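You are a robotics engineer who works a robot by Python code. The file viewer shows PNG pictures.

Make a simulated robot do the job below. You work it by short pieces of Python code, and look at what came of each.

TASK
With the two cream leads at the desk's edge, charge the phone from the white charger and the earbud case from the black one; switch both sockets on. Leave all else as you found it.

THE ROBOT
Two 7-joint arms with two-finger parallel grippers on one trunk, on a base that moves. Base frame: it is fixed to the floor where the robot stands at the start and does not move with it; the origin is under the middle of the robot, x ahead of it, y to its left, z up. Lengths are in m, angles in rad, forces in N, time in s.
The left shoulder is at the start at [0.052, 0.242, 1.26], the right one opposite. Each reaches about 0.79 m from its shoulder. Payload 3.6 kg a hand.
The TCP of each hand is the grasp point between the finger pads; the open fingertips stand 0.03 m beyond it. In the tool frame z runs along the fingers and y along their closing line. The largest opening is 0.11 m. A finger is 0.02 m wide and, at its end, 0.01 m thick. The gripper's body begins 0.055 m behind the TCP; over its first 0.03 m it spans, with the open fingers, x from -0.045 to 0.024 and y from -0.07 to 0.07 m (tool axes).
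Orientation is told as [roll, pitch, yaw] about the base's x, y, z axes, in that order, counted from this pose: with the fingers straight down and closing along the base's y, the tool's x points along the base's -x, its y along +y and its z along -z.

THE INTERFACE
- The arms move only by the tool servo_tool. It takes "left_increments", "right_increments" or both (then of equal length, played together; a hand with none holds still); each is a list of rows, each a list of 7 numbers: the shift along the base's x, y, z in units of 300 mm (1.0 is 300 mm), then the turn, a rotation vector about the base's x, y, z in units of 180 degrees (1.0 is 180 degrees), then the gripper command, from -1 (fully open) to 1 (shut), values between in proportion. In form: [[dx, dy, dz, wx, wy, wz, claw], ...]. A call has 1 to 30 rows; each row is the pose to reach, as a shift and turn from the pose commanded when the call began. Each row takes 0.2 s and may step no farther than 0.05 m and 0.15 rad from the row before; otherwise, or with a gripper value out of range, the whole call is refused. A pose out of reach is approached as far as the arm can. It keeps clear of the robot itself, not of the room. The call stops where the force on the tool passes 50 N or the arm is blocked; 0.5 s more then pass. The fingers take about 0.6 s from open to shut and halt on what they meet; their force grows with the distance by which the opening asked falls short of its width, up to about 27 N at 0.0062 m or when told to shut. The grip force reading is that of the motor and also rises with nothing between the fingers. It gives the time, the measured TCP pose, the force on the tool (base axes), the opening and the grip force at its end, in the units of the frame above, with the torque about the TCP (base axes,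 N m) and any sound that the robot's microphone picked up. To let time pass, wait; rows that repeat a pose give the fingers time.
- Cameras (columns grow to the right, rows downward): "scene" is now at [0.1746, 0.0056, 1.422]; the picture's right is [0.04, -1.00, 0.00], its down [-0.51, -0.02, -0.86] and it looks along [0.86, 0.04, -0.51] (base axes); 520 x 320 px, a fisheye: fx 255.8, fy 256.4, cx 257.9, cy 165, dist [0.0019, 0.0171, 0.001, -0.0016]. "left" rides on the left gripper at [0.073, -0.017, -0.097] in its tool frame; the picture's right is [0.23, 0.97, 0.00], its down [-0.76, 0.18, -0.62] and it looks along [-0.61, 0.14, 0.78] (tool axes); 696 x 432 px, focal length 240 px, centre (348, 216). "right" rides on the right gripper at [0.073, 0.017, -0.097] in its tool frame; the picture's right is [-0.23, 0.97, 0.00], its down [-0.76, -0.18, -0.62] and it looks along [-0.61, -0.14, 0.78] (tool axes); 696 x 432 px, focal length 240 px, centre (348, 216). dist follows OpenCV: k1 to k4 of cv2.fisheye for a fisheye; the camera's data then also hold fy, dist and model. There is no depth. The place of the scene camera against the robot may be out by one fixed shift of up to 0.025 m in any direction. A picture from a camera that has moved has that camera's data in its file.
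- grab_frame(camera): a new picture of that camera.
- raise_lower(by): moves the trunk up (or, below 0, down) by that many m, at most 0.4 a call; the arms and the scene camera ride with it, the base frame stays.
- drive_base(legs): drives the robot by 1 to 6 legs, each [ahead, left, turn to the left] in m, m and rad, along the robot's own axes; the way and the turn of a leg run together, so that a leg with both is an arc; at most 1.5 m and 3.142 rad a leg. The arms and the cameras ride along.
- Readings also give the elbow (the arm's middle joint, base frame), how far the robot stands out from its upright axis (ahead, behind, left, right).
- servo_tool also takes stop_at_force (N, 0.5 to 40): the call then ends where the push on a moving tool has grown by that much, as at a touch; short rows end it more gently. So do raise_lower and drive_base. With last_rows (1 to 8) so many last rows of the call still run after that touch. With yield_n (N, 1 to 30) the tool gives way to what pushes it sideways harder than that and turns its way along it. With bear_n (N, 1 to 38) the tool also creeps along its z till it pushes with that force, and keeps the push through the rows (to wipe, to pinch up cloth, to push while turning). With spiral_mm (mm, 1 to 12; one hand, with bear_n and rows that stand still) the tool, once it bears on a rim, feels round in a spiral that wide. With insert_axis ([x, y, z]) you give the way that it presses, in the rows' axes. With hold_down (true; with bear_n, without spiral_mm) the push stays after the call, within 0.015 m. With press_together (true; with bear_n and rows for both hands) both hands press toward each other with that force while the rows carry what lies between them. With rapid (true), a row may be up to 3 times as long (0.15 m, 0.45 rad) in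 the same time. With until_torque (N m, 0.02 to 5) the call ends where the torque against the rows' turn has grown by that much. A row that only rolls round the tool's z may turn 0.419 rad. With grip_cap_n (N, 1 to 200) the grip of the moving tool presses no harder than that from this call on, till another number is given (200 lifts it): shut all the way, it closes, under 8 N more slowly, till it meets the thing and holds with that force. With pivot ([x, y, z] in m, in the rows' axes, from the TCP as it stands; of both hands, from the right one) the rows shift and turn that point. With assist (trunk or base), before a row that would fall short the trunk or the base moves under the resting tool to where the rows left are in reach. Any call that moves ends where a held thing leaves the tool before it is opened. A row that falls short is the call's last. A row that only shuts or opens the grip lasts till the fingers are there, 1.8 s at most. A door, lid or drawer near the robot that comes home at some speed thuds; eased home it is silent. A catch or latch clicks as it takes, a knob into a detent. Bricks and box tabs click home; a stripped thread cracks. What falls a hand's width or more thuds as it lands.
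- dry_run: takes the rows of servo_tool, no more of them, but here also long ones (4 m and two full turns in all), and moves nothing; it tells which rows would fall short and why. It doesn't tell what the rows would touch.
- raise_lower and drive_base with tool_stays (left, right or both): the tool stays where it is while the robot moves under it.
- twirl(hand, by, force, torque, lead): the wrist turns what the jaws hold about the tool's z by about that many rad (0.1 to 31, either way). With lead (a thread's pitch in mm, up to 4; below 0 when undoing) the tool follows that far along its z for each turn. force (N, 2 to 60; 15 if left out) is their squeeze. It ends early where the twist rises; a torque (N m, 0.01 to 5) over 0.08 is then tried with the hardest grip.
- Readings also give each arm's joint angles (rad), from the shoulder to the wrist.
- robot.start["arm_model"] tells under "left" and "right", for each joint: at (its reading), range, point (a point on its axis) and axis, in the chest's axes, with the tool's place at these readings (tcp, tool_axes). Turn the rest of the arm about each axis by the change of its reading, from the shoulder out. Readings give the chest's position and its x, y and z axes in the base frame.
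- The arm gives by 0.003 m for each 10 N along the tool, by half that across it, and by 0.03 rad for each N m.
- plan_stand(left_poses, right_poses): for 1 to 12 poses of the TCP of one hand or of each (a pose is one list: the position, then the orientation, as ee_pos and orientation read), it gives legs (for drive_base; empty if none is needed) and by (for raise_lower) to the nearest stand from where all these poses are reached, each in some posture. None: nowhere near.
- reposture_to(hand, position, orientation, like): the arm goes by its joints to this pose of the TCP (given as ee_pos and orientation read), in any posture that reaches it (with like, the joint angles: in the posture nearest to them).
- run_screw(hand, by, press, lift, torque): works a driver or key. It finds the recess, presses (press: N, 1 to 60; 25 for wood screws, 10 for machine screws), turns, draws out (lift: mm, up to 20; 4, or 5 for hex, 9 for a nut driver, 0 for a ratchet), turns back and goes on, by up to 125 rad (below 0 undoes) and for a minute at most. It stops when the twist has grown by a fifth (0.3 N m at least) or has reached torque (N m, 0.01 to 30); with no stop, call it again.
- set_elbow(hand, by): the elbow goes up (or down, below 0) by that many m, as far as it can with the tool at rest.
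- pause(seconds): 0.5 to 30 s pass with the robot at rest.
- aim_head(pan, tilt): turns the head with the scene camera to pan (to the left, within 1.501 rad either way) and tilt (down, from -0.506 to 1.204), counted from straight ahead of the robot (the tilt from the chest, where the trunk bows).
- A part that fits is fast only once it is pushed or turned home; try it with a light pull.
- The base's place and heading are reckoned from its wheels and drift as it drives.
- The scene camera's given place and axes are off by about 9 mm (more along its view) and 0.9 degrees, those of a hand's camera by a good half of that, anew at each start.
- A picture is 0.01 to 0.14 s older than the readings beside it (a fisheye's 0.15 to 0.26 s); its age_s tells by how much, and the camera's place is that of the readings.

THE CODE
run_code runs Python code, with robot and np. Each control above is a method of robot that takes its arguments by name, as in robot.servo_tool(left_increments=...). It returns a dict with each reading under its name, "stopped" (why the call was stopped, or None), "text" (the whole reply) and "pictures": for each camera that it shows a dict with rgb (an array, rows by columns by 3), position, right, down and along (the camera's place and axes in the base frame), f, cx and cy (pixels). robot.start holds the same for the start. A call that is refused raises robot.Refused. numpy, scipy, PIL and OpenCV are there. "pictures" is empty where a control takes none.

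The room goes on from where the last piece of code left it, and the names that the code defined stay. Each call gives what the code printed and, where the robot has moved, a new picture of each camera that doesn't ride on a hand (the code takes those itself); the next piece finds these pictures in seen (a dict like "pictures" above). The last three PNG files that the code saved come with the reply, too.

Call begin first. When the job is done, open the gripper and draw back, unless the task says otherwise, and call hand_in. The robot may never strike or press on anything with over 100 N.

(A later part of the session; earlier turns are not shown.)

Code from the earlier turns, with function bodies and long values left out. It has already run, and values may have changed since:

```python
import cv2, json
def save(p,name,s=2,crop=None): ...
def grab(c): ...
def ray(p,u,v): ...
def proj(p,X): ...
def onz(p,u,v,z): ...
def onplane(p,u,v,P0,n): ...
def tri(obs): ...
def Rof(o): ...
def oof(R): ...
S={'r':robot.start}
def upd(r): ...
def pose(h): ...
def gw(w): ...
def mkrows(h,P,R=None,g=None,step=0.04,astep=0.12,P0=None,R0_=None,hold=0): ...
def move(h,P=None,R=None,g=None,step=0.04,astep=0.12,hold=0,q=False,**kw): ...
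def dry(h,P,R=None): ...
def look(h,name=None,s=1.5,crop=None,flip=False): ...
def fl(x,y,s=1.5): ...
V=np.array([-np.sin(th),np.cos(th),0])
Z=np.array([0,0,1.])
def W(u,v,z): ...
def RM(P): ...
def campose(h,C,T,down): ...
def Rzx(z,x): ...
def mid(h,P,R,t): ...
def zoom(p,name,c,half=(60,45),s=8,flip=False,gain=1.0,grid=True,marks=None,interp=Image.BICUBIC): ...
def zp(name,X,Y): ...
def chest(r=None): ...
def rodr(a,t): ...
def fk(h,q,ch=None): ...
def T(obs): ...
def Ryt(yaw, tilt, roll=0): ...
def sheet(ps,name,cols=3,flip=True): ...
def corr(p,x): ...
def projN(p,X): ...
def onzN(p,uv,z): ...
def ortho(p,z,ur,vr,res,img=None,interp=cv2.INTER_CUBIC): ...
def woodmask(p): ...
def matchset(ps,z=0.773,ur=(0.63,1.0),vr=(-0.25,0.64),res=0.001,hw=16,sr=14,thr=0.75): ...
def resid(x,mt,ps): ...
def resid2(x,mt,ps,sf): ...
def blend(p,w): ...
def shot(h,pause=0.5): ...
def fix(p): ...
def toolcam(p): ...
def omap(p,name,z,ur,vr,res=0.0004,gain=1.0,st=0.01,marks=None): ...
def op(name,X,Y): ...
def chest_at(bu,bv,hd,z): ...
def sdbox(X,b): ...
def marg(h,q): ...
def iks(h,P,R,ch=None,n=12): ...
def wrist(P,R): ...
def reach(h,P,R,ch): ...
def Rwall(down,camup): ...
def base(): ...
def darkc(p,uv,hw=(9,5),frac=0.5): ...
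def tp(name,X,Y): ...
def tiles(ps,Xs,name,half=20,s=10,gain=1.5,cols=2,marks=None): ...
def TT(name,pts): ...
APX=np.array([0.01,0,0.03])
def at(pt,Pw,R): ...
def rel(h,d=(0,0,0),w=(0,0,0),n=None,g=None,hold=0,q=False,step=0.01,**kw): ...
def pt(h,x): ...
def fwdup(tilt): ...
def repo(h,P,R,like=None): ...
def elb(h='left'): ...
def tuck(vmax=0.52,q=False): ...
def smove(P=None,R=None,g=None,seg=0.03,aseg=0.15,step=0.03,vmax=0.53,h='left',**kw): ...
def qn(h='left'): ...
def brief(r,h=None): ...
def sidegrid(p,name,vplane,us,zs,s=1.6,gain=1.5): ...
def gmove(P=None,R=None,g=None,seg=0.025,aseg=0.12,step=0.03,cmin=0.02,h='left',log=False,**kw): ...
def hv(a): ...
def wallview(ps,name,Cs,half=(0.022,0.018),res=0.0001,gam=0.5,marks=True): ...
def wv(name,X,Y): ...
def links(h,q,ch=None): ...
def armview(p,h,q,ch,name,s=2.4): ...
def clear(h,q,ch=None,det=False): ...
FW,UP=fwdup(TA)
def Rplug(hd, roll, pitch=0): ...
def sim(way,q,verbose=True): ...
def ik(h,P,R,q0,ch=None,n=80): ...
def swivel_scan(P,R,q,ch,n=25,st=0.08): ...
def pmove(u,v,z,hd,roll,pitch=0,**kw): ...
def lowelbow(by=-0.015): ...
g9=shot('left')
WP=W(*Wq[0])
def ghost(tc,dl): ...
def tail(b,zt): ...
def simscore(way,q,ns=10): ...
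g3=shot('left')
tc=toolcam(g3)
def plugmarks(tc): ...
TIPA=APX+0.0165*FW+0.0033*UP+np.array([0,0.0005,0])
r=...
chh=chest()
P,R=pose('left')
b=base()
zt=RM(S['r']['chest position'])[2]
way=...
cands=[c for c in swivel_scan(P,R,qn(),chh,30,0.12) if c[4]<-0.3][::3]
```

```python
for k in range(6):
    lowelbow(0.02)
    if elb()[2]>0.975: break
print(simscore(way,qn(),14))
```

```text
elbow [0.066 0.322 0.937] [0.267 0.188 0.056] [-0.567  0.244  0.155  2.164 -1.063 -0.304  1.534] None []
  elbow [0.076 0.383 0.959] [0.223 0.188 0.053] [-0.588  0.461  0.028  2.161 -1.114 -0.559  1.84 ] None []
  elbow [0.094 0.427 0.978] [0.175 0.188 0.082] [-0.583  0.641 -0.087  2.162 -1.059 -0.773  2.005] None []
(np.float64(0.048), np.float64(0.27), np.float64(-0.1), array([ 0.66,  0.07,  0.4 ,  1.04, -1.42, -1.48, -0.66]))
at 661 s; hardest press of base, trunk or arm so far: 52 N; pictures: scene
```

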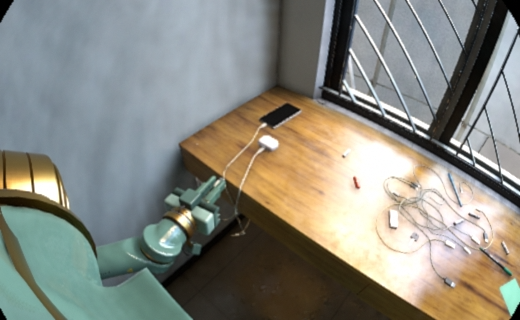

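```python
lowelbow(0.012)
for k in range(6):
    by=max(-0.06,S['r']['trunk travel left (down, up)'][0])
    if by>-0.002: break
    r=upd(robot.raise_lower(by=by));c=clear('left',qn(),det=True);print(pt('left',TIPA),np.round(elb(),2),np.round(c,3),qn(),np.round(RM(r['left_wrist_force']),1),np.round(RM(r['right_ee_pos']),2),r['stopped'])
    if r['stopped'] or 'aside' in r['text'] or c.min()<0.03:print(r['text']);break
r=upd(robot.aim_head(pan=0.85,tilt=0.72))
p9=grab('scene');save(p9,'s1.png',2)
g4=shot('left');save(dict(rgb=g4['rgb'][::-1,::-1]),'left.png',1.5)
```

```text
elbow [0.111 0.447 0.989] [0.154 0.188 0.1  ] [-0.569  0.731 -0.15   2.162 -1.018 -0.881  2.082] None []
[0.5749 0.3885 0.7827] [0.07 0.27 0.88] [0.268 0.166 0.089] [-0.541  0.075  0.26   2.19  -0.913 -0.108  1.21 ] [-0.2 -1.1 -0.3] [ 0.81 -0.31  1.19] None
[0.5754 0.3875 0.723 ] [0.08 0.25 0.83] [0.267 0.161 0.112] [-0.536 -0.003  0.314  2.22  -0.204 -0.003  0.433] [-0.1  0.1 -0.3] [ 0.81 -0.31  1.13] None
[0.5747 0.3895 0.663 ] [0.09 0.25 0.79] [0.267 0.16  0.119] [-0.545 -0.021  0.33   2.244 -0.115  0.07   0.326] [-0.1 -0.5  0.1] [ 0.81 -0.31  1.07] None
[0.5745 0.389  0.6031] [0.09 0.24 0.75] [0.268 0.159 0.126] [-0.552 -0.03   0.335  2.253  0.002  0.173  0.176] [-0.3  0.1 -0.4] [ 0.81 -0.31  1.01] None
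[0.5752 0.3901 0.5433] [0.1  0.24 0.71] [0.269 0.167 0.137] [-0.552 -0.033  0.337  2.253  0.038  0.274  0.113] [ 0.5 -0.1 -0.1] [ 0.81 -0.31  0.95] None
at 671 s; hardest press of base, trunk or arm so far: 52 N; pictures: scene, s1.png, left.png
```

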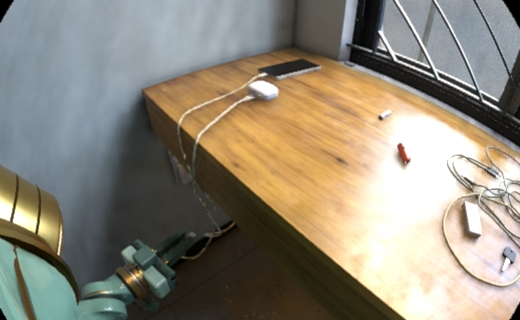

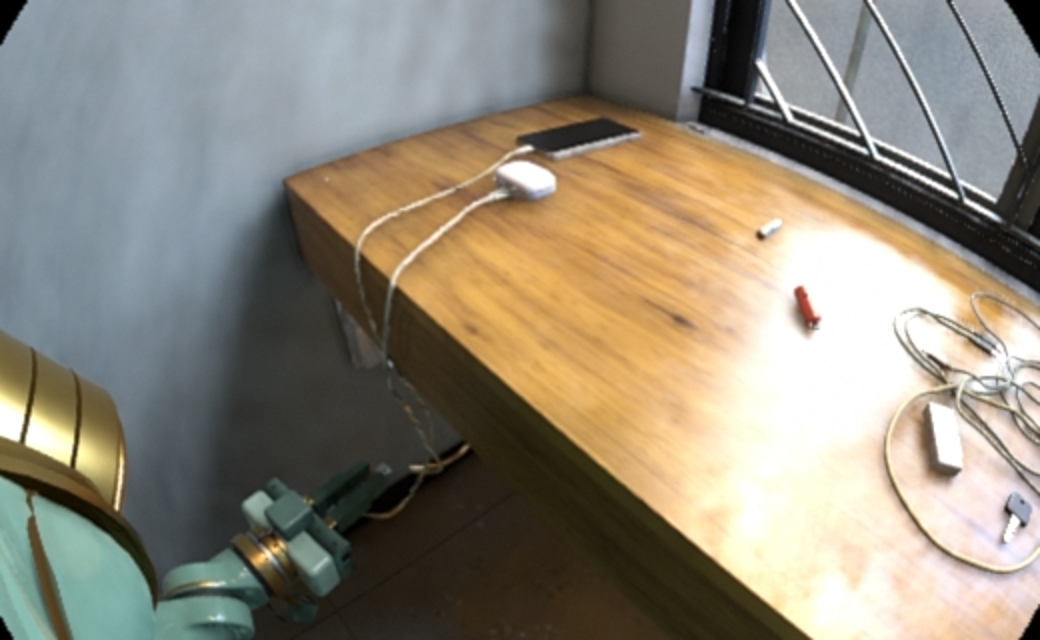

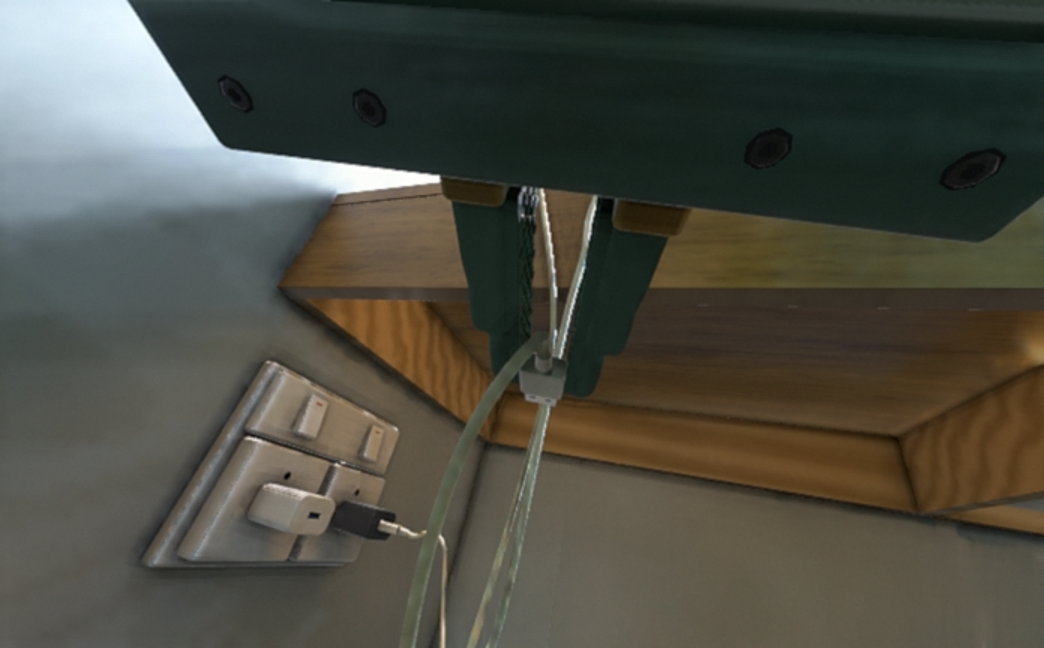

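```python
r=pmove(0.57,0.43,0.52,20,0,step=0.012)
g5=shot('left');print(qn())
def simpitch(q,tip,hd,p0,p1,n=15):
    for pp in np.linspace(p0,p1,n):
        R=Rplug(hd,0,pp);q=ik('left',at(TIPA,W(*tip),R),R,q)
        if q is None:return None
    return q
b=base()
way=[(0.57,0.43,0.52,20,0,b[0],b[1],0.8864),(0.575,0.43,0.49,25,180,b[0],b[1],0.8864),(0.64,0.46,0.47,48,180,b[0],b[1],0.8864),(0.64,0.46,0.47,48,180,0.21,b[1],0.8864),(0.70,0.50,0.469,80,180,0.21,b[1],0.8864),(0.708,0.61,0.469,90,180,0.21,b[1],0.8864)]
for pp in (-15,-25):
    q=simpitch(qn(),(0.57,0.43,0.52),20,0,pp);print(pp,q)
    R=Rplug(20,0,pp);P=at(TIPA,W(0.57,0.43,0.52),R)
    for c in [c for c in swivel_scan(P,R,q,chest(),24,0.12) if c[1]>q[1]+0.1][::4]:
        q2=simpitch(c,(0.57,0.43,0.52),20,pp,0)
        print('   ',np.round(c,2),np.round(RM(fk('left',c)[2][3]),2),np.round(clear('left',c),3),'->',None if q2 is None else (np.round(q2,2),simscore(way,q2,14)))
save(dict(rgb=g5['rgb'][::-1,::-1]),'left.png',1.5)
```

```text
left uvz [0.5283 0.4157 0.5302] ori [-0.001, -1.43, -0.024] F(uvz) [ 0.4 -0.4 -0.8] T [ 0.01 -0.01  0.  ] w 0.0141 ff 24.5 elb [0.12 0.24 0.69]
  t 672.9 stopped None []
  clear(wall,desk,shelf) [0.242 0.174 0.149] [-0.476 -0.042  0.41   2.143  0.066  0.295  0.124]
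[-0.476 -0.044  0.41   2.145  0.066  0.293  0.124]
-15 [-0.5343  0.0266  0.4452  2.3515  0.2351 -0.2075  0.2945]
    [-0.58  0.14  0.39  2.35 -0.4  -0.23  1.  ] [0.1  0.3  0.72] 0.09 -> (array([-0.41, -0.18,  0.52,  2.14, -0.63,  0.33,  0.74]), None)
    [-0.62  0.22  0.35  2.35 -0.69 -0.29  1.36] [0.1  0.32 0.73] 0.072 -> (array([-0.34, -0.28,  0.6 ,  2.14, -0.97,  0.42,  1.  ]), None)
    [-0.66  0.36  0.28  2.35 -0.91 -0.44  1.72] [0.11 0.36 0.75] 0.058 -> (array([-0.58,  0.29,  0.2 ,  2.14, -1.89, -0.57,  2.64]), (np.float64(0.063), np.float64(0.01), np.float64(-0.39), array([ 0.81, -0.13,  0.88,  1.04, -2.05, -1.19, -0.61])))
    [-0.73  0.59  0.19  2.35 -0.98 -0.7   2.03] [0.13 0.42 0.77] 0.075 -> (array([-0.61,  0.49,  0.09,  2.14, -1.61, -0.81,  2.57]), (np.float64(0.069), np.float64(0.18), np.float64(-0.22), array([ 0.7 , -0.02,  0.59,  1.04, -1.67, -1.36, -0.66])))
-25 [-0.5307  0.1097  0.4839  2.4601  0.3773 -0.5656  0.432 ]
    [-0.58  0.21  0.44  2.46  0.17 -0.55  0.7 ] [0.11 0.32 0.72] 0.079 -> (array([-0.45, -0.1 ,  0.45,  2.14, -0.22,  0.29,  0.39]), None)
    [-0.65  0.36  0.39  2.46 -0.1  -0.57  1.06] [0.11 0.36 0.75] 0.062 -> (array([-0.41, -0.18,  0.51,  2.14, -0.61,  0.33,  0.73]), None)
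    [-0.72  0.52  0.34  2.46 -0.33 -0.65  1.42] [0.13 0.4  0.77] 0.065 -> (array([-0.33, -0.3 ,  0.63,  2.14, -1.05,  0.45,  1.05]), None)
    [-0.79  0.72  0.28  2.46 -0.49 -0.8   1.79] [0.15 0.45 0.8 ] 0.095 -> (array([-0.6 ,  0.4 ,  0.14,  2.14, -1.71, -0.7 ,  2.59]), (np.float64(0.063), np.float64(0.01), np.float64(-0.39), array([ 0.8 , -0.13,  0.87,  1.04, -2.04, -1.2 , -0.61])))
    [-0.89  0.96  0.24  2.46 -0.55 -1.02  2.12] [0.2  0.5  0.83] 0.096 -> (array([-0.62,  0.72, -0.06,  2.14, -1.36, -1.1 ,  2.6 ]), (np.float64(0.097), np.float64(0.37), np.float64(0.13), array([ 0.61,  0.25,  0.06,  1.04, -0.97, -1.74, -0.58])))
    [-1.02  1.21  0.24  2.46 -0.53 -1.26  2.41] [0.26 0.54 0.85] 0.061 -> (array([-0.56,  0.96, -0.25,  2.14, -1.13, -1.41,  2.7 ]), (np.float64(0.086), np.float64(0.37), np.float64(0.33), array([ 0.63,  0.43, -0.27,  1.04, -0.53, -2.  , -0.41])))
at 673 s; hardest press of base, trunk or arm so far: 52 N; pictures: scene, left.png
```

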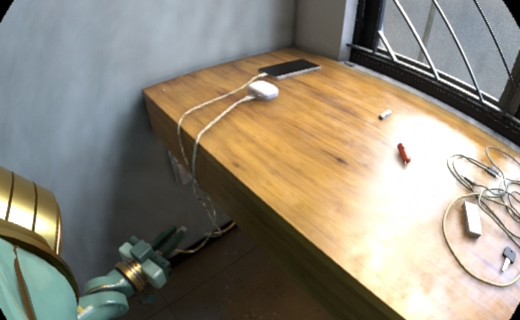

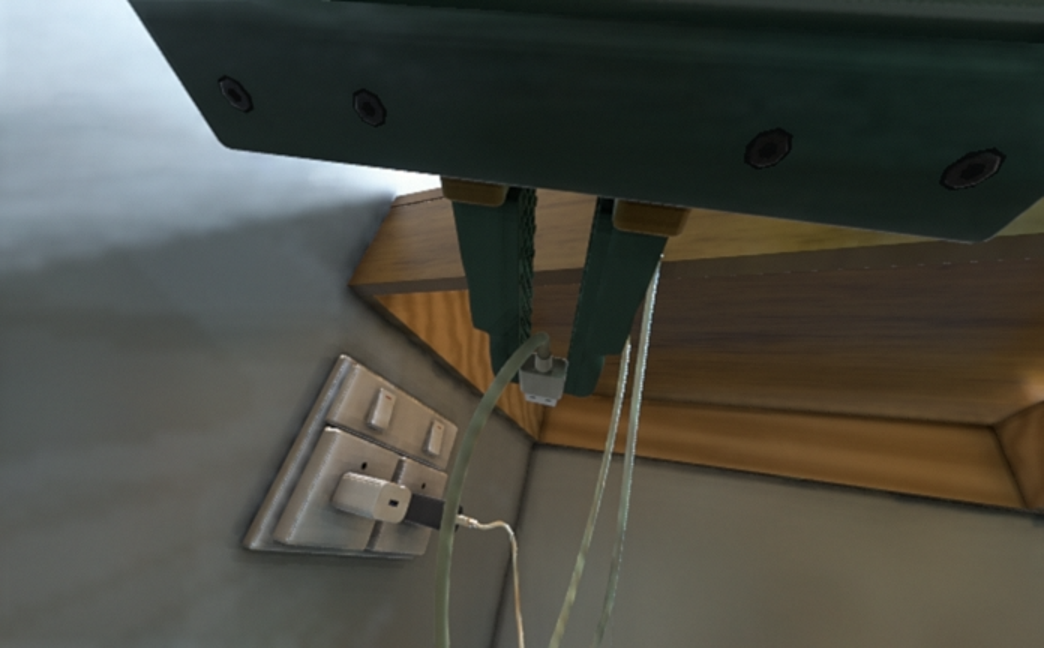

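```python
def curve3(pa,ca,pb,cb):
    cb=np.array(cb,float);t=np.linspace(0,len(cb)-1,200);cb=np.stack([np.interp(t,np.arange(len(cb)),cb[:,k]) for k in (0,1)],1)
    for a in ca:
        best=min((tri([(pa,*fl(*a)),(pb,*fl(*b_))]) for b_ in cb),key=lambda x:np.abs(x[1]).sum() if (x[0]-pa['position'])@pa['along']>0.03 else 1e9)
        print('  ',np.round(RM(best[0]),3),best[1][0])
print('left strand');curve3(g5,[(628,345),(608,460),(583,555),(557,640)],g4,[(540,190),(553,270),(555,340),(540,410),(522,490),(497,570),(473,645)])
print('right strand');curve3(g5,[(655,275),(640,380),(625,500),(612,580)],g4,[(595,200),(582,270),(563,350),(545,420),(530,490),(515,570),(495,645)])
r=pmove(0.57,0.43,0.52,20,0,-16,step=0.012)
for k in range(8):
    if qn()[1]>0.68: break
    lowelbow(0.018)
print(qn())
```

```text
left strand
   [0.665 0.415 0.596] [0.1 0.1]
   [0.7   0.428 0.527] [0.1 0.2]
   [0.725 0.443 0.468] [-0.1 -0.2]
   [0.793 0.472 0.41 ] [0.4 1.4]
right strand
   [0.632 0.397 0.629] [0.1 0.2]
   [0.633 0.402 0.556] [-0.1 -0.2]
   [0.646 0.407 0.498] [0. 0.]
   [0.662 0.413 0.463] [0.1 0.2]
left uvz [0.5327 0.4147 0.5422] ori [0.01, -1.154, -0.031] F(uvz) [-0.5  0.4 -0.4] T [-0.01  0.02 -0.03] w 0.0141 ff 24.8 elb [0.11 0.26 0.71]
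  t 675.5 stopped None []
  clear(wall,desk,shelf) [0.238 0.149 0.121] [-0.538  0.024  0.447  2.365  0.243 -0.237  0.3  ]
  elbow [0.105 0.289 0.721] [0.237 0.149 0.094] [-0.588  0.12   0.405  2.381 -0.239 -0.248  0.841] None []
  elbow [0.105 0.327 0.734] [0.237 0.148 0.069] [-0.625  0.237  0.342  2.365 -0.651 -0.325  1.342] None []
  elbow [0.11  0.355 0.747] [0.236 0.149 0.058] [-0.661  0.344  0.295  2.363 -0.824 -0.429  1.62 ] None []
  elbow [0.121 0.399 0.765] [0.204 0.147 0.066] [-0.721  0.499  0.246  2.382 -0.915 -0.599  1.88 ] None []
  elbow [0.14  0.433 0.78 ] [0.171 0.149 0.081] [-0.744  0.63   0.185  2.368 -0.932 -0.749  2.039] None []
  elbow [0.159 0.46  0.794] [0.14  0.148 0.106] [-0.775  0.763  0.14   2.372 -0.913 -0.904  2.176] None []
[-0.775  0.763  0.14   2.372 -0.913 -0.904  2.176]
at 682 s; hardest press of base, trunk or arm so far: 52 N; pictures: scene
```

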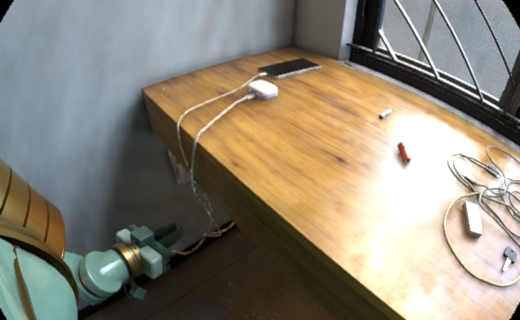

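```python
for k in range(8):
    if qn()[1]<0.1 or qn()[4]>0.1: break
    lowelbow(-0.02)
r=pmove(0.575,0.44,0.51,15,0,0,step=0.012)
for k in range(5):
    if qn()[1]>0.25: break
    lowelbow(0.018)
b=base()
way=[(0.575,0.44,0.51,15,0,b[0],b[1],0.8864),(0.575,0.45,0.48,20,-180,b[0],b[1],0.8864),(0.65,0.47,0.47,45,-180,b[0],b[1],0.8864),(0.65,0.47,0.47,45,-180,0.22,b[1],0.8864),(0.70,0.52,0.469,78,-180,0.22,b[1],0.8864),(0.708,0.61,0.469,90,-180,0.22,b[1],0.8864)]
sim(way,qn())
```

```text
elbow [0.136 0.42  0.776] [0.181 0.148 0.075] [-0.733  0.586  0.202  2.367 -0.932 -0.698  1.991] None []
  elbow [0.115 0.375 0.756] [0.226 0.149 0.059] [-0.698  0.415  0.279  2.382 -0.88  -0.506  1.754] None []
  elbow [0.107 0.341 0.742] [0.237 0.148 0.062] [-0.642  0.293  0.314  2.36  -0.759 -0.377  1.501] None []
  elbow [0.106 0.305 0.724] [0.237 0.148 0.082] [-0.6    0.171  0.374  2.365 -0.459 -0.274  1.093] None []
  elbow [0.108 0.271 0.711] [0.237 0.147 0.114] [-0.555  0.051  0.44   2.379  0.112 -0.236  0.452] None []
left uvz [0.5314 0.4301 0.5216] ori [0.026, -1.429, -0.141] F(uvz) [0.3 0.4 0.1] T [0.05 0.03 0.04] w 0.0141 ff 24.9 elb [0.12 0.28 0.69]
  t 689.4 stopped None []
  clear(wall,desk,shelf) [0.216 0.176 0.122] [-0.482  0.066  0.436  2.082 -0.056  0.353  0.286]
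  elbow [0.118 0.309 0.703] [0.215 0.176 0.09 ] [-0.524  0.183  0.354  2.073  0.391  0.393 -0.138] None []
  elbow [0.122 0.345 0.722] [0.215 0.176 0.069] [-0.572  0.311  0.278  2.082  0.724  0.497 -0.469] None []
   [ 0.575   0.44    0.51   15.      0.      0.1643 -0.0015  0.8864] [-0.56  0.31  0.28  2.07  0.73  0.5  -0.47] elb [0.12 0.34 0.72] [0.217 0.177 0.07 ] 0.45
   [   0.575     0.45      0.48     20.     -180.        0.1643   -0.0015    0.8864] [-0.2   0.8  -0.47  1.63  0.81  1.64  2.11] elb [0.24 0.45 0.69] [0.134 0.179 0.066] 0.46
   [   0.65      0.47      0.47     45.     -180.        0.1643   -0.0015    0.8864] [ 0.1   0.51 -0.36  1.58  1.07  1.58  1.76] elb [0.27 0.38 0.61] [0.144 0.155 0.176] 0.86
   [   0.65      0.47      0.47     45.     -180.        0.22     -0.0015    0.8864] [-0.05  0.52 -0.35  1.64  0.99  1.66  1.79] elb [0.29 0.39 0.63] [0.215 0.155 0.223] 0.87
   [   0.7       0.52      0.469    78.     -180.        0.22     -0.0015    0.8864] [ 0.36  0.22 -0.12  1.37  1.03  1.81  1.42] elb [0.4  0.3  0.57] [0.22  0.124 0.239] 0.62
   [   0.708     0.61      0.469    90.     -180.        0.22     -0.0015    0.8864] [ 0.57  0.3  -0.01  1.08  1.15  1.81  1.46] elb [0.46 0.33 0.58] [0.179 0.096 0.36 ] 0.62
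at 692 s; hardest press of base, trunk or arm so far: 52 N; pictures: scene
```

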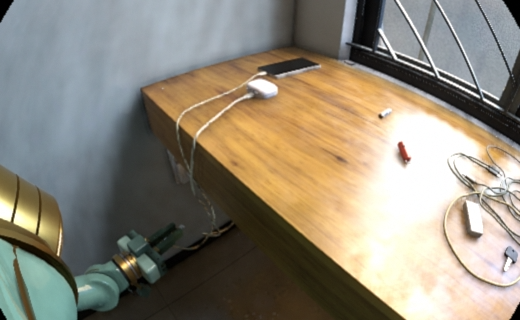

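```python
for ro in (-60,-120,-180):
    if r: r=pmove(0.575,0.45,0.485,20,ro,aseg=0.18,astep=0.09)
if r:
    r=pmove(0.60,0.47,0.475,33,-180,step=0.012)
    r=upd(robot.drive_base(legs=[[0.06,0.0,0]],tool_stays='left'));brief(r,'left');print(base(),np.round(clear('left',qn(),det=True),3))
g6=shot('left');save(g6,'left.png',1.5)
r_=upd(robot.aim_head(pan=1.0,tilt=0.72))
p11=grab('scene');save(p11,'s1.png',2)
```

```text
left uvz [0.5302 0.442  0.4899] ori [-1.49, -0.52, 1.388] F(uvz) [ 0.9 -0.5 -0.3] T [-0.04  0.02  0.04] w 0.0142 ff 24.6 elb [0.16 0.43 0.73]
  t 696.8 stopped None []
  clear(wall,desk,shelf) [0.175 0.198 0.101] [-0.527  0.621  0.028  1.876  0.824  0.958  0.368]
left uvz [0.5302 0.4428 0.4817] ori [-1.651, 0.517, 1.385] F(uvz) [ 0.2 -0.1 -0.4] T [-0.   -0.05  0.04] w 0.0142 ff 24.8 elb [0.21 0.46 0.72]
  t 701.5 stopped None []
  clear(wall,desk,shelf) [0.14  0.212 0.146] [-0.38   0.775 -0.236  1.717  0.759  1.368  1.276]
left uvz [0.5332 0.4361 0.4736] ori [-3.115, 1.429, -0.004] F(uvz) [-0.2  0.3 -0.8] T [-0.01 -0.    0.01] w 0.0142 ff 24.8 elb [0.23 0.46 0.7 ]
  t 706.1 stopped None []
  clear(wall,desk,shelf) [0.138 0.217 0.173] [-0.23   0.801 -0.452  1.67   0.803  1.635  2.101]
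left uvz [0.5614 0.4449 0.4613] ori [-3.11, 1.428, 0.23] F(uvz) [-0.4  0.9  0.4] T [-0.02  0.01 -0.01] w 0.0142 ff 25.1 elb [0.24 0.43 0.66]
  t 708.1 stopped None []
  clear(wall,desk,shelf) [0.172 0.195 0.179] [-0.117  0.665 -0.401  1.646  0.941  1.606  1.96 ]
left uvz [0.5633 0.4441 0.4626] ori [-3.11, 1.43, 0.225] F(uvz) [1.  0.8 0.1] T [ 0.01 -0.01  0.  ] w 0.0142 ff 24.6 elb [0.27 0.43 0.68]
  t 709.9 stopped None []
(np.float64(0.23237368401392108), np.float64(-0.0016495386622830204), np.float64(0.35785735967262483)) [0.174 0.166 0.212]
at 712 s; hardest press of base, trunk or arm so far: 52 N; pictures: scene, left.png, s1.png
```

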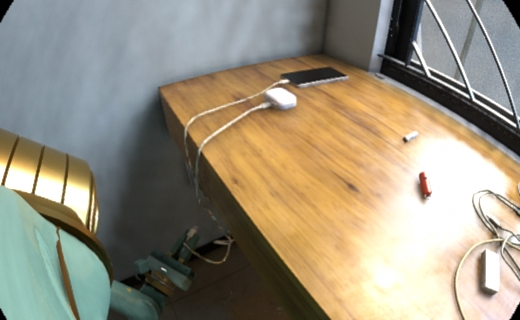

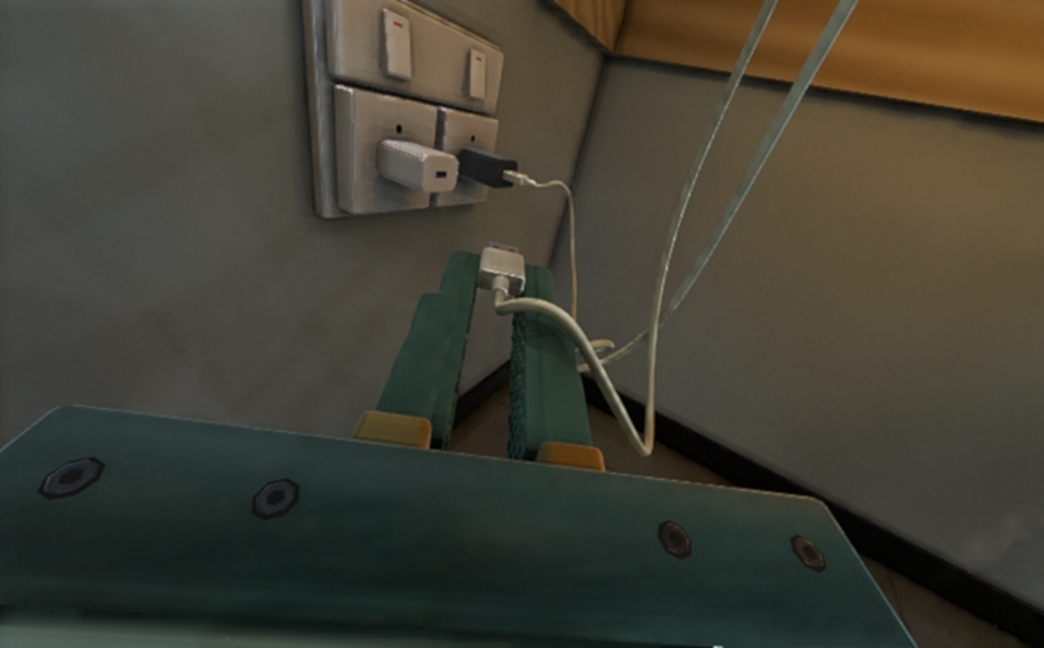

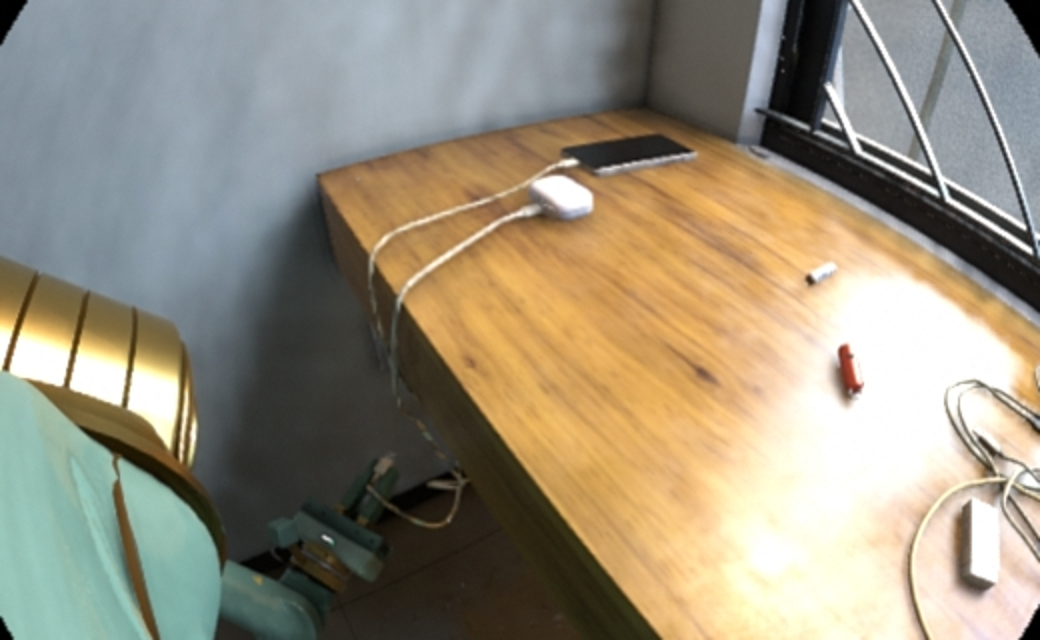

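```python
def watch(ref,cur):
    out=[]
    for nm,(x0,y0,x1,y1) in dict(phone=(276,62,352,92),case=(258,84,302,114)).items():
        a=ref['rgb'][y0:y1,x0:x1].astype(np.float32);b_=cur['rgb'][y0-12:y1+12,x0-12:x1+12].astype(np.float32)
        _,mx,_,loc=cv2.minMaxLoc(cv2.matchTemplate(b_,a,cv2.TM_CCOEFF_NORMED));out.append((nm,loc[0]-12,loc[1]-12,round(mx,2)))
    return out
gs=[]
for wp in [(0.65,0.485,0.47,45),(0.685,0.515,0.469,62),(0.70,0.535,0.469,76)]:
    r=pmove(*wp,-180,step=0.01,astep=0.06);gs.append(shot('left'));p12=grab('scene');w_=watch(p11,p12);print(w_)
    if r is None or max(abs(x[1])+abs(x[2]) for x in w_)>2: break
sheet(gs,'sheet.png',2,False);save(p12,'s1.png',2)
```

```text
left uvz [0.6194 0.4516 0.4597] ori [3.122, 1.431, 0.393] F(uvz) [0.7 0.3 0.3] T [-0.01  0.01  0.06] w 0.0142 ff 24.3 elb [0.3  0.39 0.64]
  t 714.7 stopped None []
  clear(wall,desk,shelf) [0.206 0.153 0.239] [-0.084  0.539 -0.332  1.649  0.99   1.662  1.817]
[('phone', 0, 0, 0.99), ('case', 0, 0, 0.99)]
left uvz [0.6629 0.4754 0.4591] ori [3.118, 1.438, 0.683] F(uvz) [-0.   0.1  0.6] T [-0.01  0.01 -0.01] w 0.0142 ff 24.5 elb [0.34 0.36 0.59]
  t 718.1 stopped None []
  clear(wall,desk,shelf) [0.25  0.131 0.292] [ 0.119  0.386 -0.218  1.562  1.094  1.691  1.606]
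[('phone', 0, 0, 0.99), ('case', 0, 0, 0.99)]
left uvz [0.6898 0.489  0.4594] ori [-3.119, 1.432, 0.976] F(uvz) [-0.8 -0.7 -0.3] T [ 0.02  0.01 -0.02] w 0.0142 ff 24.9 elb [0.39 0.32 0.58]
  t 721.7 stopped None []
  clear(wall,desk,shelf) [0.251 0.125 0.35 ] [ 0.3    0.258 -0.119  1.428  1.063  1.778  1.449]
[('phone', 0, 0, 0.99), ('case', 0, 0, 0.99)]
at 722 s; hardest press of base, trunk or arm so far: 52 N; pictures: scene, sheet.png, s1.png
```

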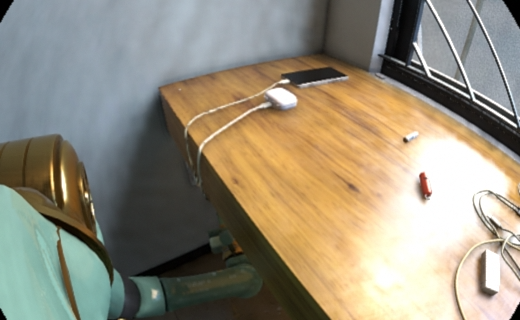

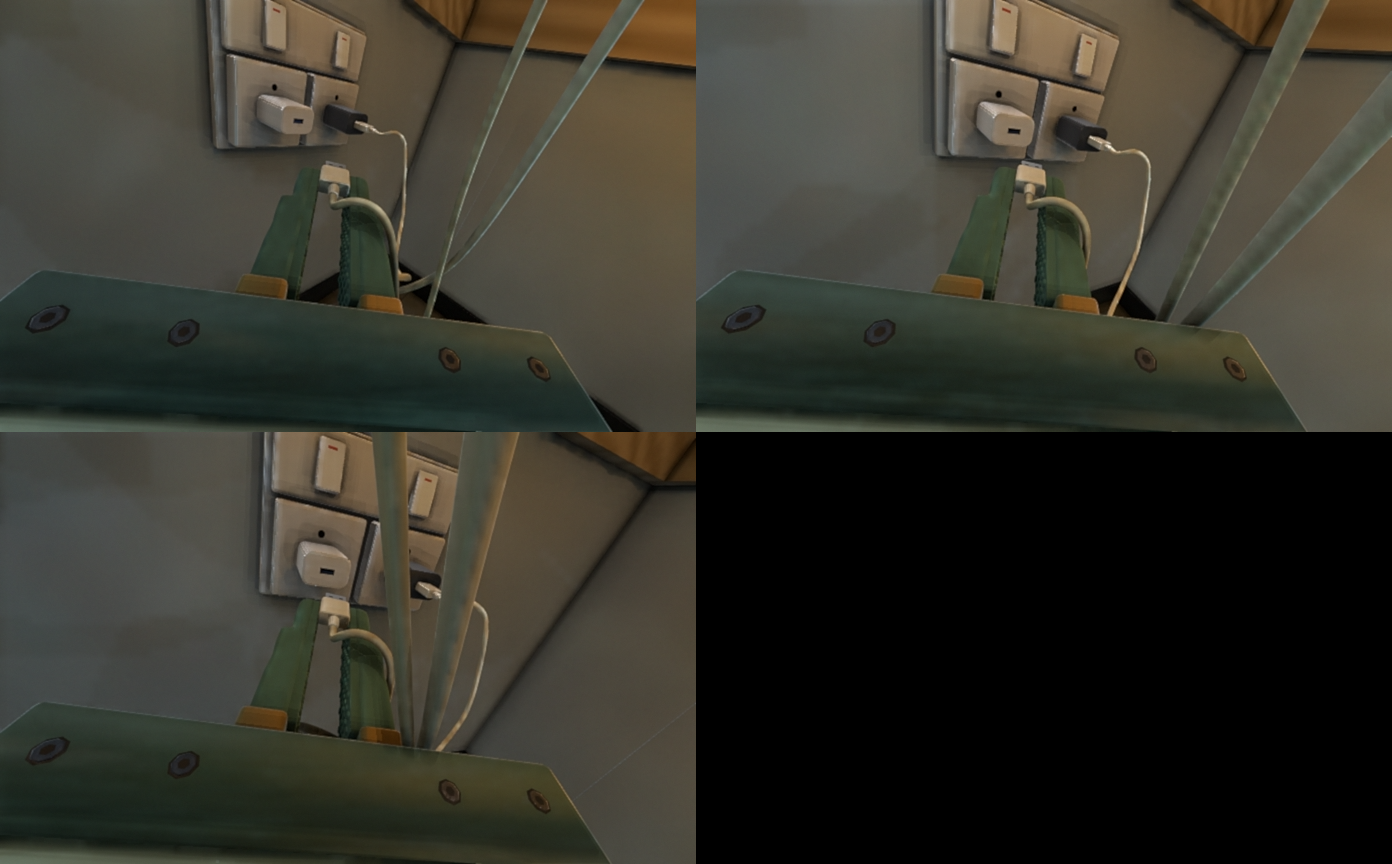

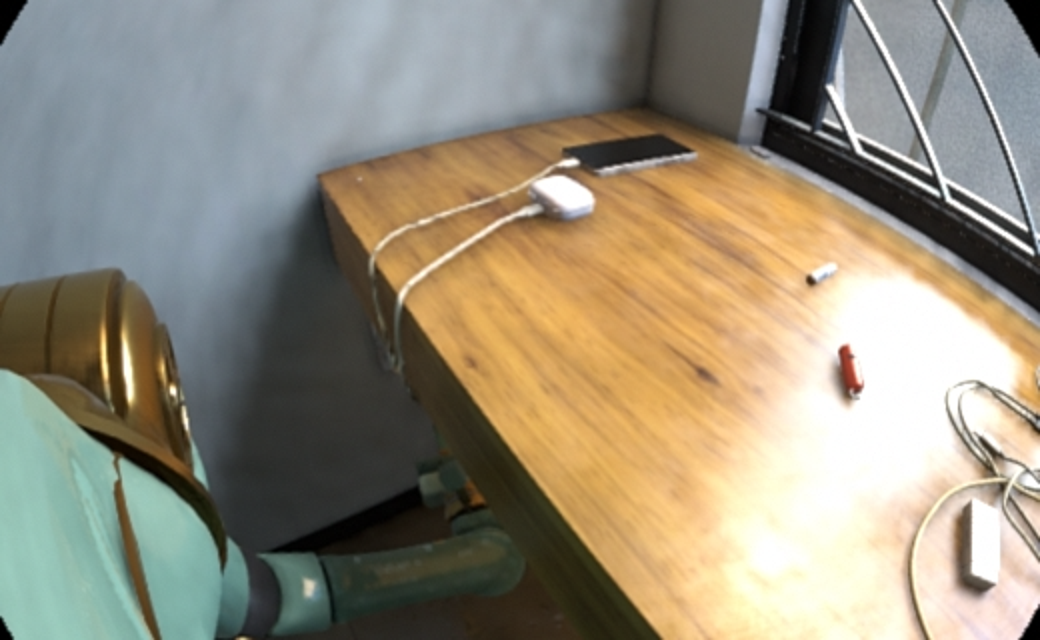

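```python
wallview([g6]+gs,'z1.png',[WP]*4,gam=0.7)
```

```text
at 722 s; hardest press of base, trunk or arm so far: 52 N; pictures: z1.png
```

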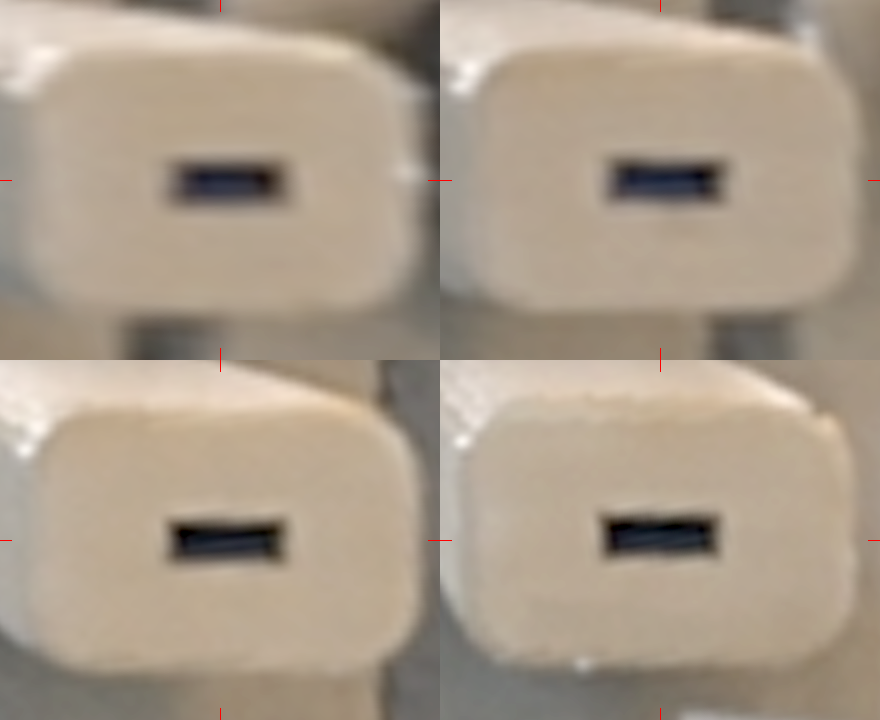

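```python
Wq=T([wv('z1.png',228,183),wv('z1.png',668,181),wv('z1.png',227,542),wv('z1.png',660,537)]);print(Wq)
Wp=np.array([0.7085,0.5974,0.4689]);WP=W(*Wp)
gs=[]
for wp in [(Wp[0],0.56,Wp[2],90),(Wp[0],0.578,Wp[2],90),(Wp[0],Wp[1]-0.006,Wp[2],90)]:
    r=pmove(*wp,-180,step=0.006,astep=0.06,hold=1);gs.append(shot('left'));p12=grab('scene');w_=watch(p11,p12);print(w_)
    if r is None or max(abs(x[1])+abs(x[2]) for x in w_)>2: break
sheet(gs,'sheet.png',2,False)
g10=gs[-1];tc=toolcam(g10);print(RM(g10['tcp']+g10['R']@TIPA),pt('left',TIPA))
zoom(g10,'z2.png',(335,163),(30,30),14,False,1.3,marks=ghost(tc,0)[::2]+ghost(tc,0.006)[::2])
```

```text
(array([0.7082, 0.5969, 0.4688]), [array([ 0.1, -0.2]), array([-0.1, -0. ]), array([-0.3, -0.2]), array([0.2, 0.5])])
left uvz [0.7094 0.5177 0.4584] ori [-3.134, 1.429, 1.205] F(uvz) [ 0.2 -0.1  0.7] T [-0.04  0.01 -0.02] w 0.0142 ff 24.9 elb [0.45 0.3  0.57]
  t 725.1 stopped None []
  clear(wall,desk,shelf) [0.226 0.102 0.401] [ 0.513  0.195 -0.003  1.206  1.016  1.892  1.361]
[('phone', 0, 0, 0.99), ('case', 0, 0, 0.99)]
left uvz [0.7061 0.5331 0.4578] ori [-3.134, 1.429, 1.204] F(uvz) [ 0.1 -0.5 -0.1] T [ 0.    0.   -0.04] w 0.0142 ff 24.9 elb [0.45 0.31 0.57]
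  t 726.5 stopped None []
  clear(wall,desk,shelf) [0.21  0.102 0.399] [0.51  0.227 0.003 1.194 1.056 1.866 1.388]
[('phone', 0, 0, 0.99), ('case', 0, 0, 0.99)]
left uvz [0.709  0.5471 0.4567] ori [3.1, 1.432, 1.156] F(uvz) [-0.7 -1.2 -0.6] T [-0.1   0.   -0.03] w 0.0142 ff 24.7 elb [0.46 0.32 0.57]
  t 728.0 stopped None []
  clear(wall,desk,shelf) [0.198 0.099 0.4  ] [0.524 0.251 0.005 1.169 1.091 1.843 1.415]
[('phone', 0, 0, 0.99), ('case', 0, 0, 0.98)]
[0.7087 0.5913 0.4681] [0.7095 0.5919 0.4674]
at 728 s; hardest press of base, trunk or arm so far: 52 N; pictures: scene, sheet.png, z2.png
```

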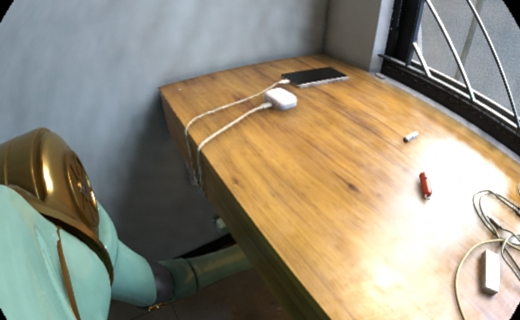

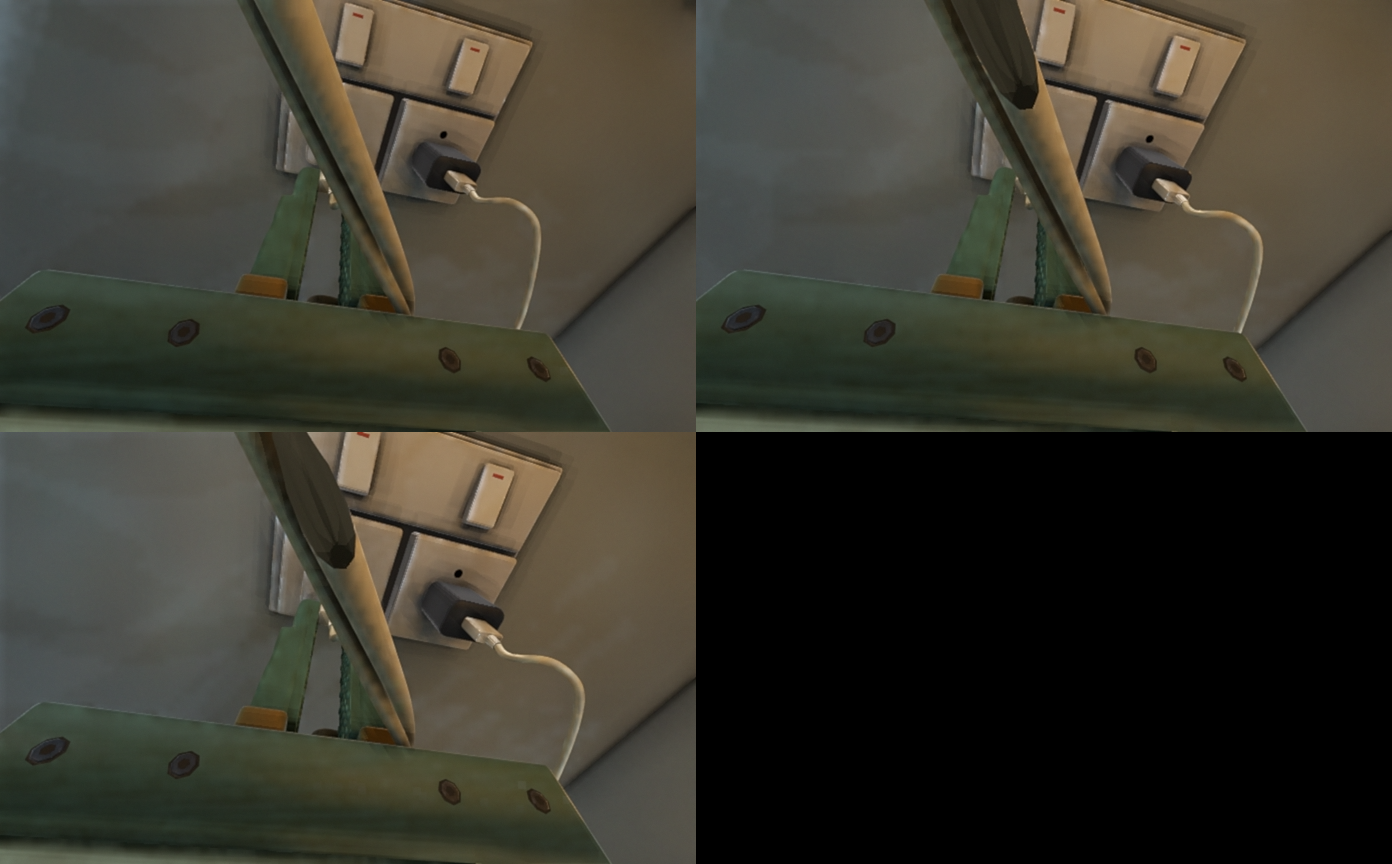

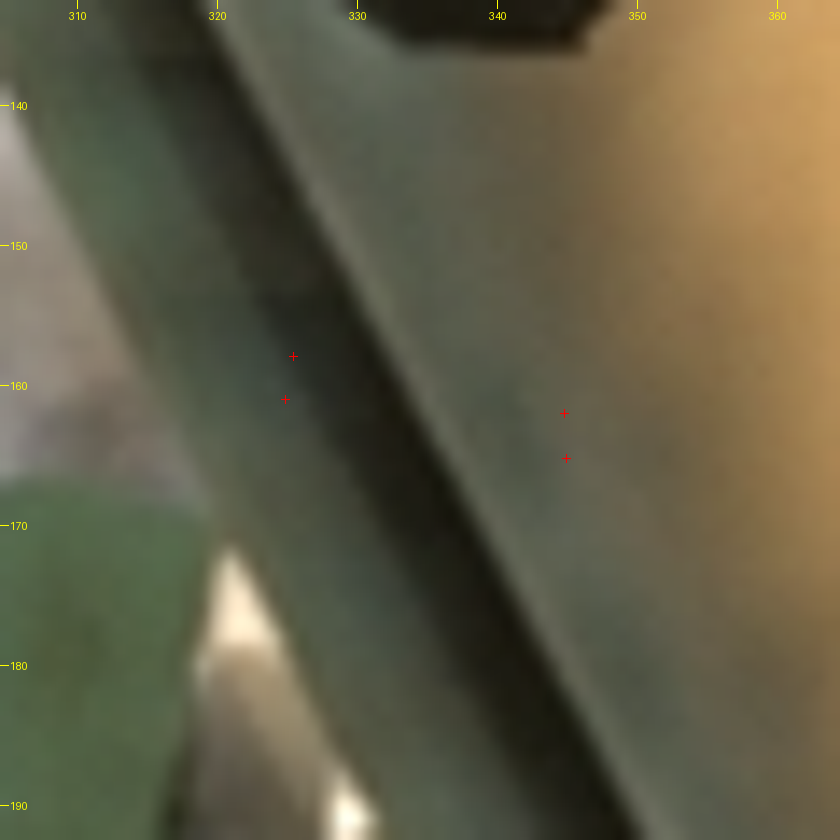

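```python
r=rel('left',W(-0.0004,0.001,0.0019),hold=2);print(pt('left',TIPA))
r=rel('left',V*0.012,n=24,stop_at_force=4);print(pt('left',TIPA));print(watch(p11,grab('scene')))
if r['stopped'] and abs(pt('left',TIPA)[1]-0.597)<0.004:
    r=rel('left',n=10,bear_n=18,spiral_mm=3,insert_axis=[float(x) for x in V]);print(pt('left',TIPA))
g12=shot('left');brief(S['r'],'left');print(watch(p11,grab('scene')))
save(g12,'left.png',1.5)
```

```text
left uvz [0.7076 0.5472 0.4589] ori [3.104, 1.432, 1.16] F(uvz) [ 0.7 -0.2  0.3] T [ 0.03  0.   -0.04] w 0.0142 ff 24.9 elb [0.46 0.32 0.57]
  t 729.1 stopped None []
[0.708  0.592  0.4696]
left uvz [0.7072 0.5501 0.4592] ori [3.103, 1.433, 1.158] F(uvz) [ 0.3 -1.4  0.7] T [-0.03 -0.   -0.04] w 0.0142 ff 24.3 elb [0.46 0.32 0.57]
  t 731.5 stopped stopped in row 9 (left hand): the force on the tool changed by as much as was asked; the commanded pose now lies on the row's line, as far along as the tool got []
[0.7076 0.5949 0.4699]
[('phone', 0, 0, 0.99), ('case', 0, 0, 0.99)]
left uvz [0.7052 0.5624 0.4579] ori [3.137, 1.419, 1.186] F(uvz) [ 0.1 -2.   1.2] T [ 0.01 -0.01 -0.06] w 0.0142 ff 24.6 elb [0.46 0.33 0.57]
  t 736.5 stopped stopped in row 10 (left hand): it sank and bears again, or is held from two sides; the commanded pose is now the measured one ['the left tool went since the first touch: [0.0031, 0.0115, -0.0009]', 'heard: snap']
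[0.7059 0.6071 0.4692]
left uvz [0.7052 0.5624 0.4579] ori [3.137, 1.418, 1.183] F(uvz) [-0.5 -1.5  1. ] T [-0.01 -0.   -0.05] w 0.0142 ff 24.5 elb [0.46 0.33 0.57]
  t 737.0 stopped None []
[('phone', 1, 0, 0.99), ('case', 1, 0, 0.98)]
at 737 s; hardest press of base, trunk or arm so far: 52 N; pictures: scene, left.png
```

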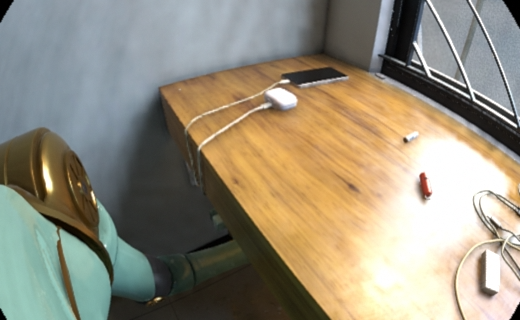

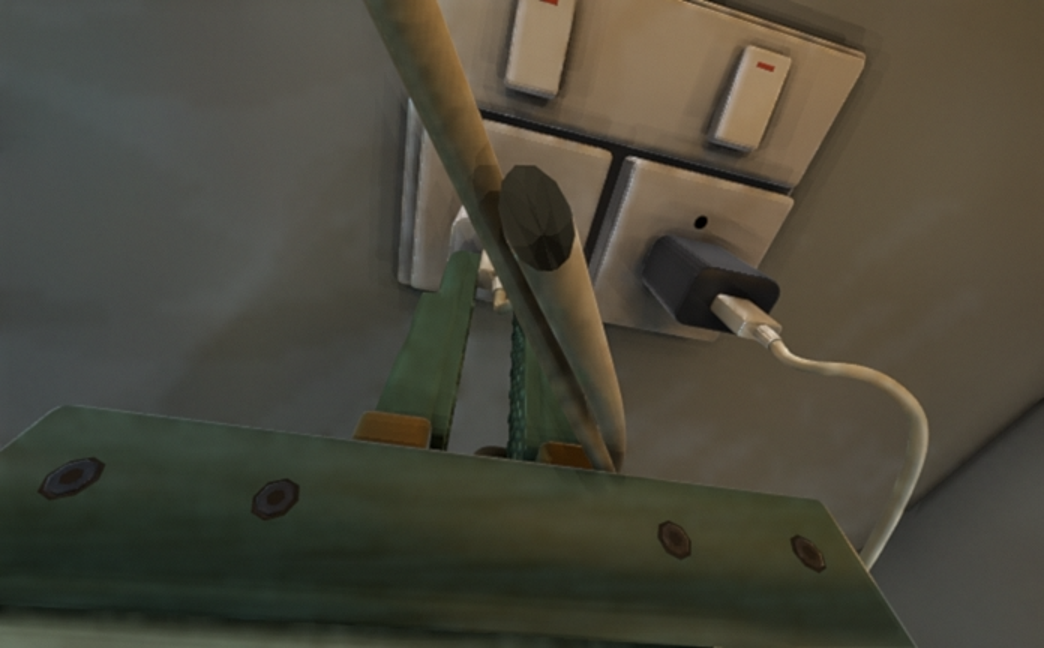

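```python
for k in range(6):
    r=rel('left',-V*0.0008,hold=3,q=True);F=RM(r['left_wrist_force']);print(k,np.round(F,1),pt('left',TIPA),[l for l in r['text'].split('\n') if 'heard' in l])
    if F[1]>2.0:break
r=rel('left',V*0.0014,hold=2,q=True)
r=rel('left',g=gw(0.018),hold=2,q=True)
r=rel('left',g=gw(0.022),hold=2)
r=rel('left',-V*0.03-0.003*Z,step=0.004,stop_at_force=4)
g13=shot('left')
r=rel('left',-V*0.035-0.004*Z,step=0.004,stop_at_force=4)
g14=shot('left');print(watch(p11,grab('scene')))
r=pmove(0.68,0.505,0.462,68,-180,step=0.01,astep=0.06);g15=shot('left')
if r: r=pmove(0.645,0.48,0.465,48,-180,step=0.01,astep=0.06)
g16=shot('left');print(watch(p11,grab('scene')))
sheet([g13,g14,g15,g16],'sheet.png',2,False)
```

```text
0 [1.8 0.4 3.2] [0.7059 0.607  0.469 ] []
1 [1.7 4.5 3. ] [0.7059 0.607  0.4689] []
left uvz [0.7068 0.5617 0.4542] ori [-3.121, 1.419, 1.209] F(uvz) [-1.  -0.1  0. ] T [-0.03  0.02 -0.04] w 0.0217 ff 0.0 elb [0.46 0.33 0.58]
  t 743.2 stopped None []
left uvz [0.7057 0.5322 0.4528] ori [-3.121, 1.418, 1.21] F(uvz) [-0.5  0.8  0.5] T [-0.01  0.01 -0.01] w 0.0215 ff 0.1 elb [0.45 0.31 0.57]
  t 745.2 stopped None []
left uvz [0.7055 0.4975 0.4482] ori [-3.114, 1.418, 1.219] F(uvz) [-0.   0.1  0.5] T [-0.01  0.03  0.02] w 0.0221 ff 0.1 elb [0.45 0.29 0.56]
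  t 748.0 stopped None []
[('phone', 0, 0, 0.99), ('case', 0, 0, 0.98)]
left uvz [0.6616 0.4636 0.4519] ori [-3.136, 1.426, 0.818] F(uvz) [ 0.   0.4 -0.3] T [-0.01 -0.    0.02] w 0.0221 ff 0.1 elb [0.35 0.32 0.58]
  t 752.5 stopped None []
  clear(wall,desk,shelf) [0.27  0.139 0.312] [ 0.173  0.278 -0.178  1.501  1.018  1.744  1.548]
left uvz [0.6139 0.4474 0.4531] ori [3.133, 1.436, 0.451] F(uvz) [0.3 0.8 0.6] T [-0.01  0.02 -0.02] w 0.0221 ff 0.1 elb [0.3  0.38 0.63]
  t 755.5 stopped None []
  clear(wall,desk,shelf) [0.223 0.157 0.238] [-0.077  0.482 -0.309  1.63   0.974  1.667  1.799]
[('phone', 0, 0, 0.99), ('case', 0, 0, 0.98)]
at 756 s; hardest press of base, trunk or arm so far: 52 N; pictures: scene, sheet.png
```

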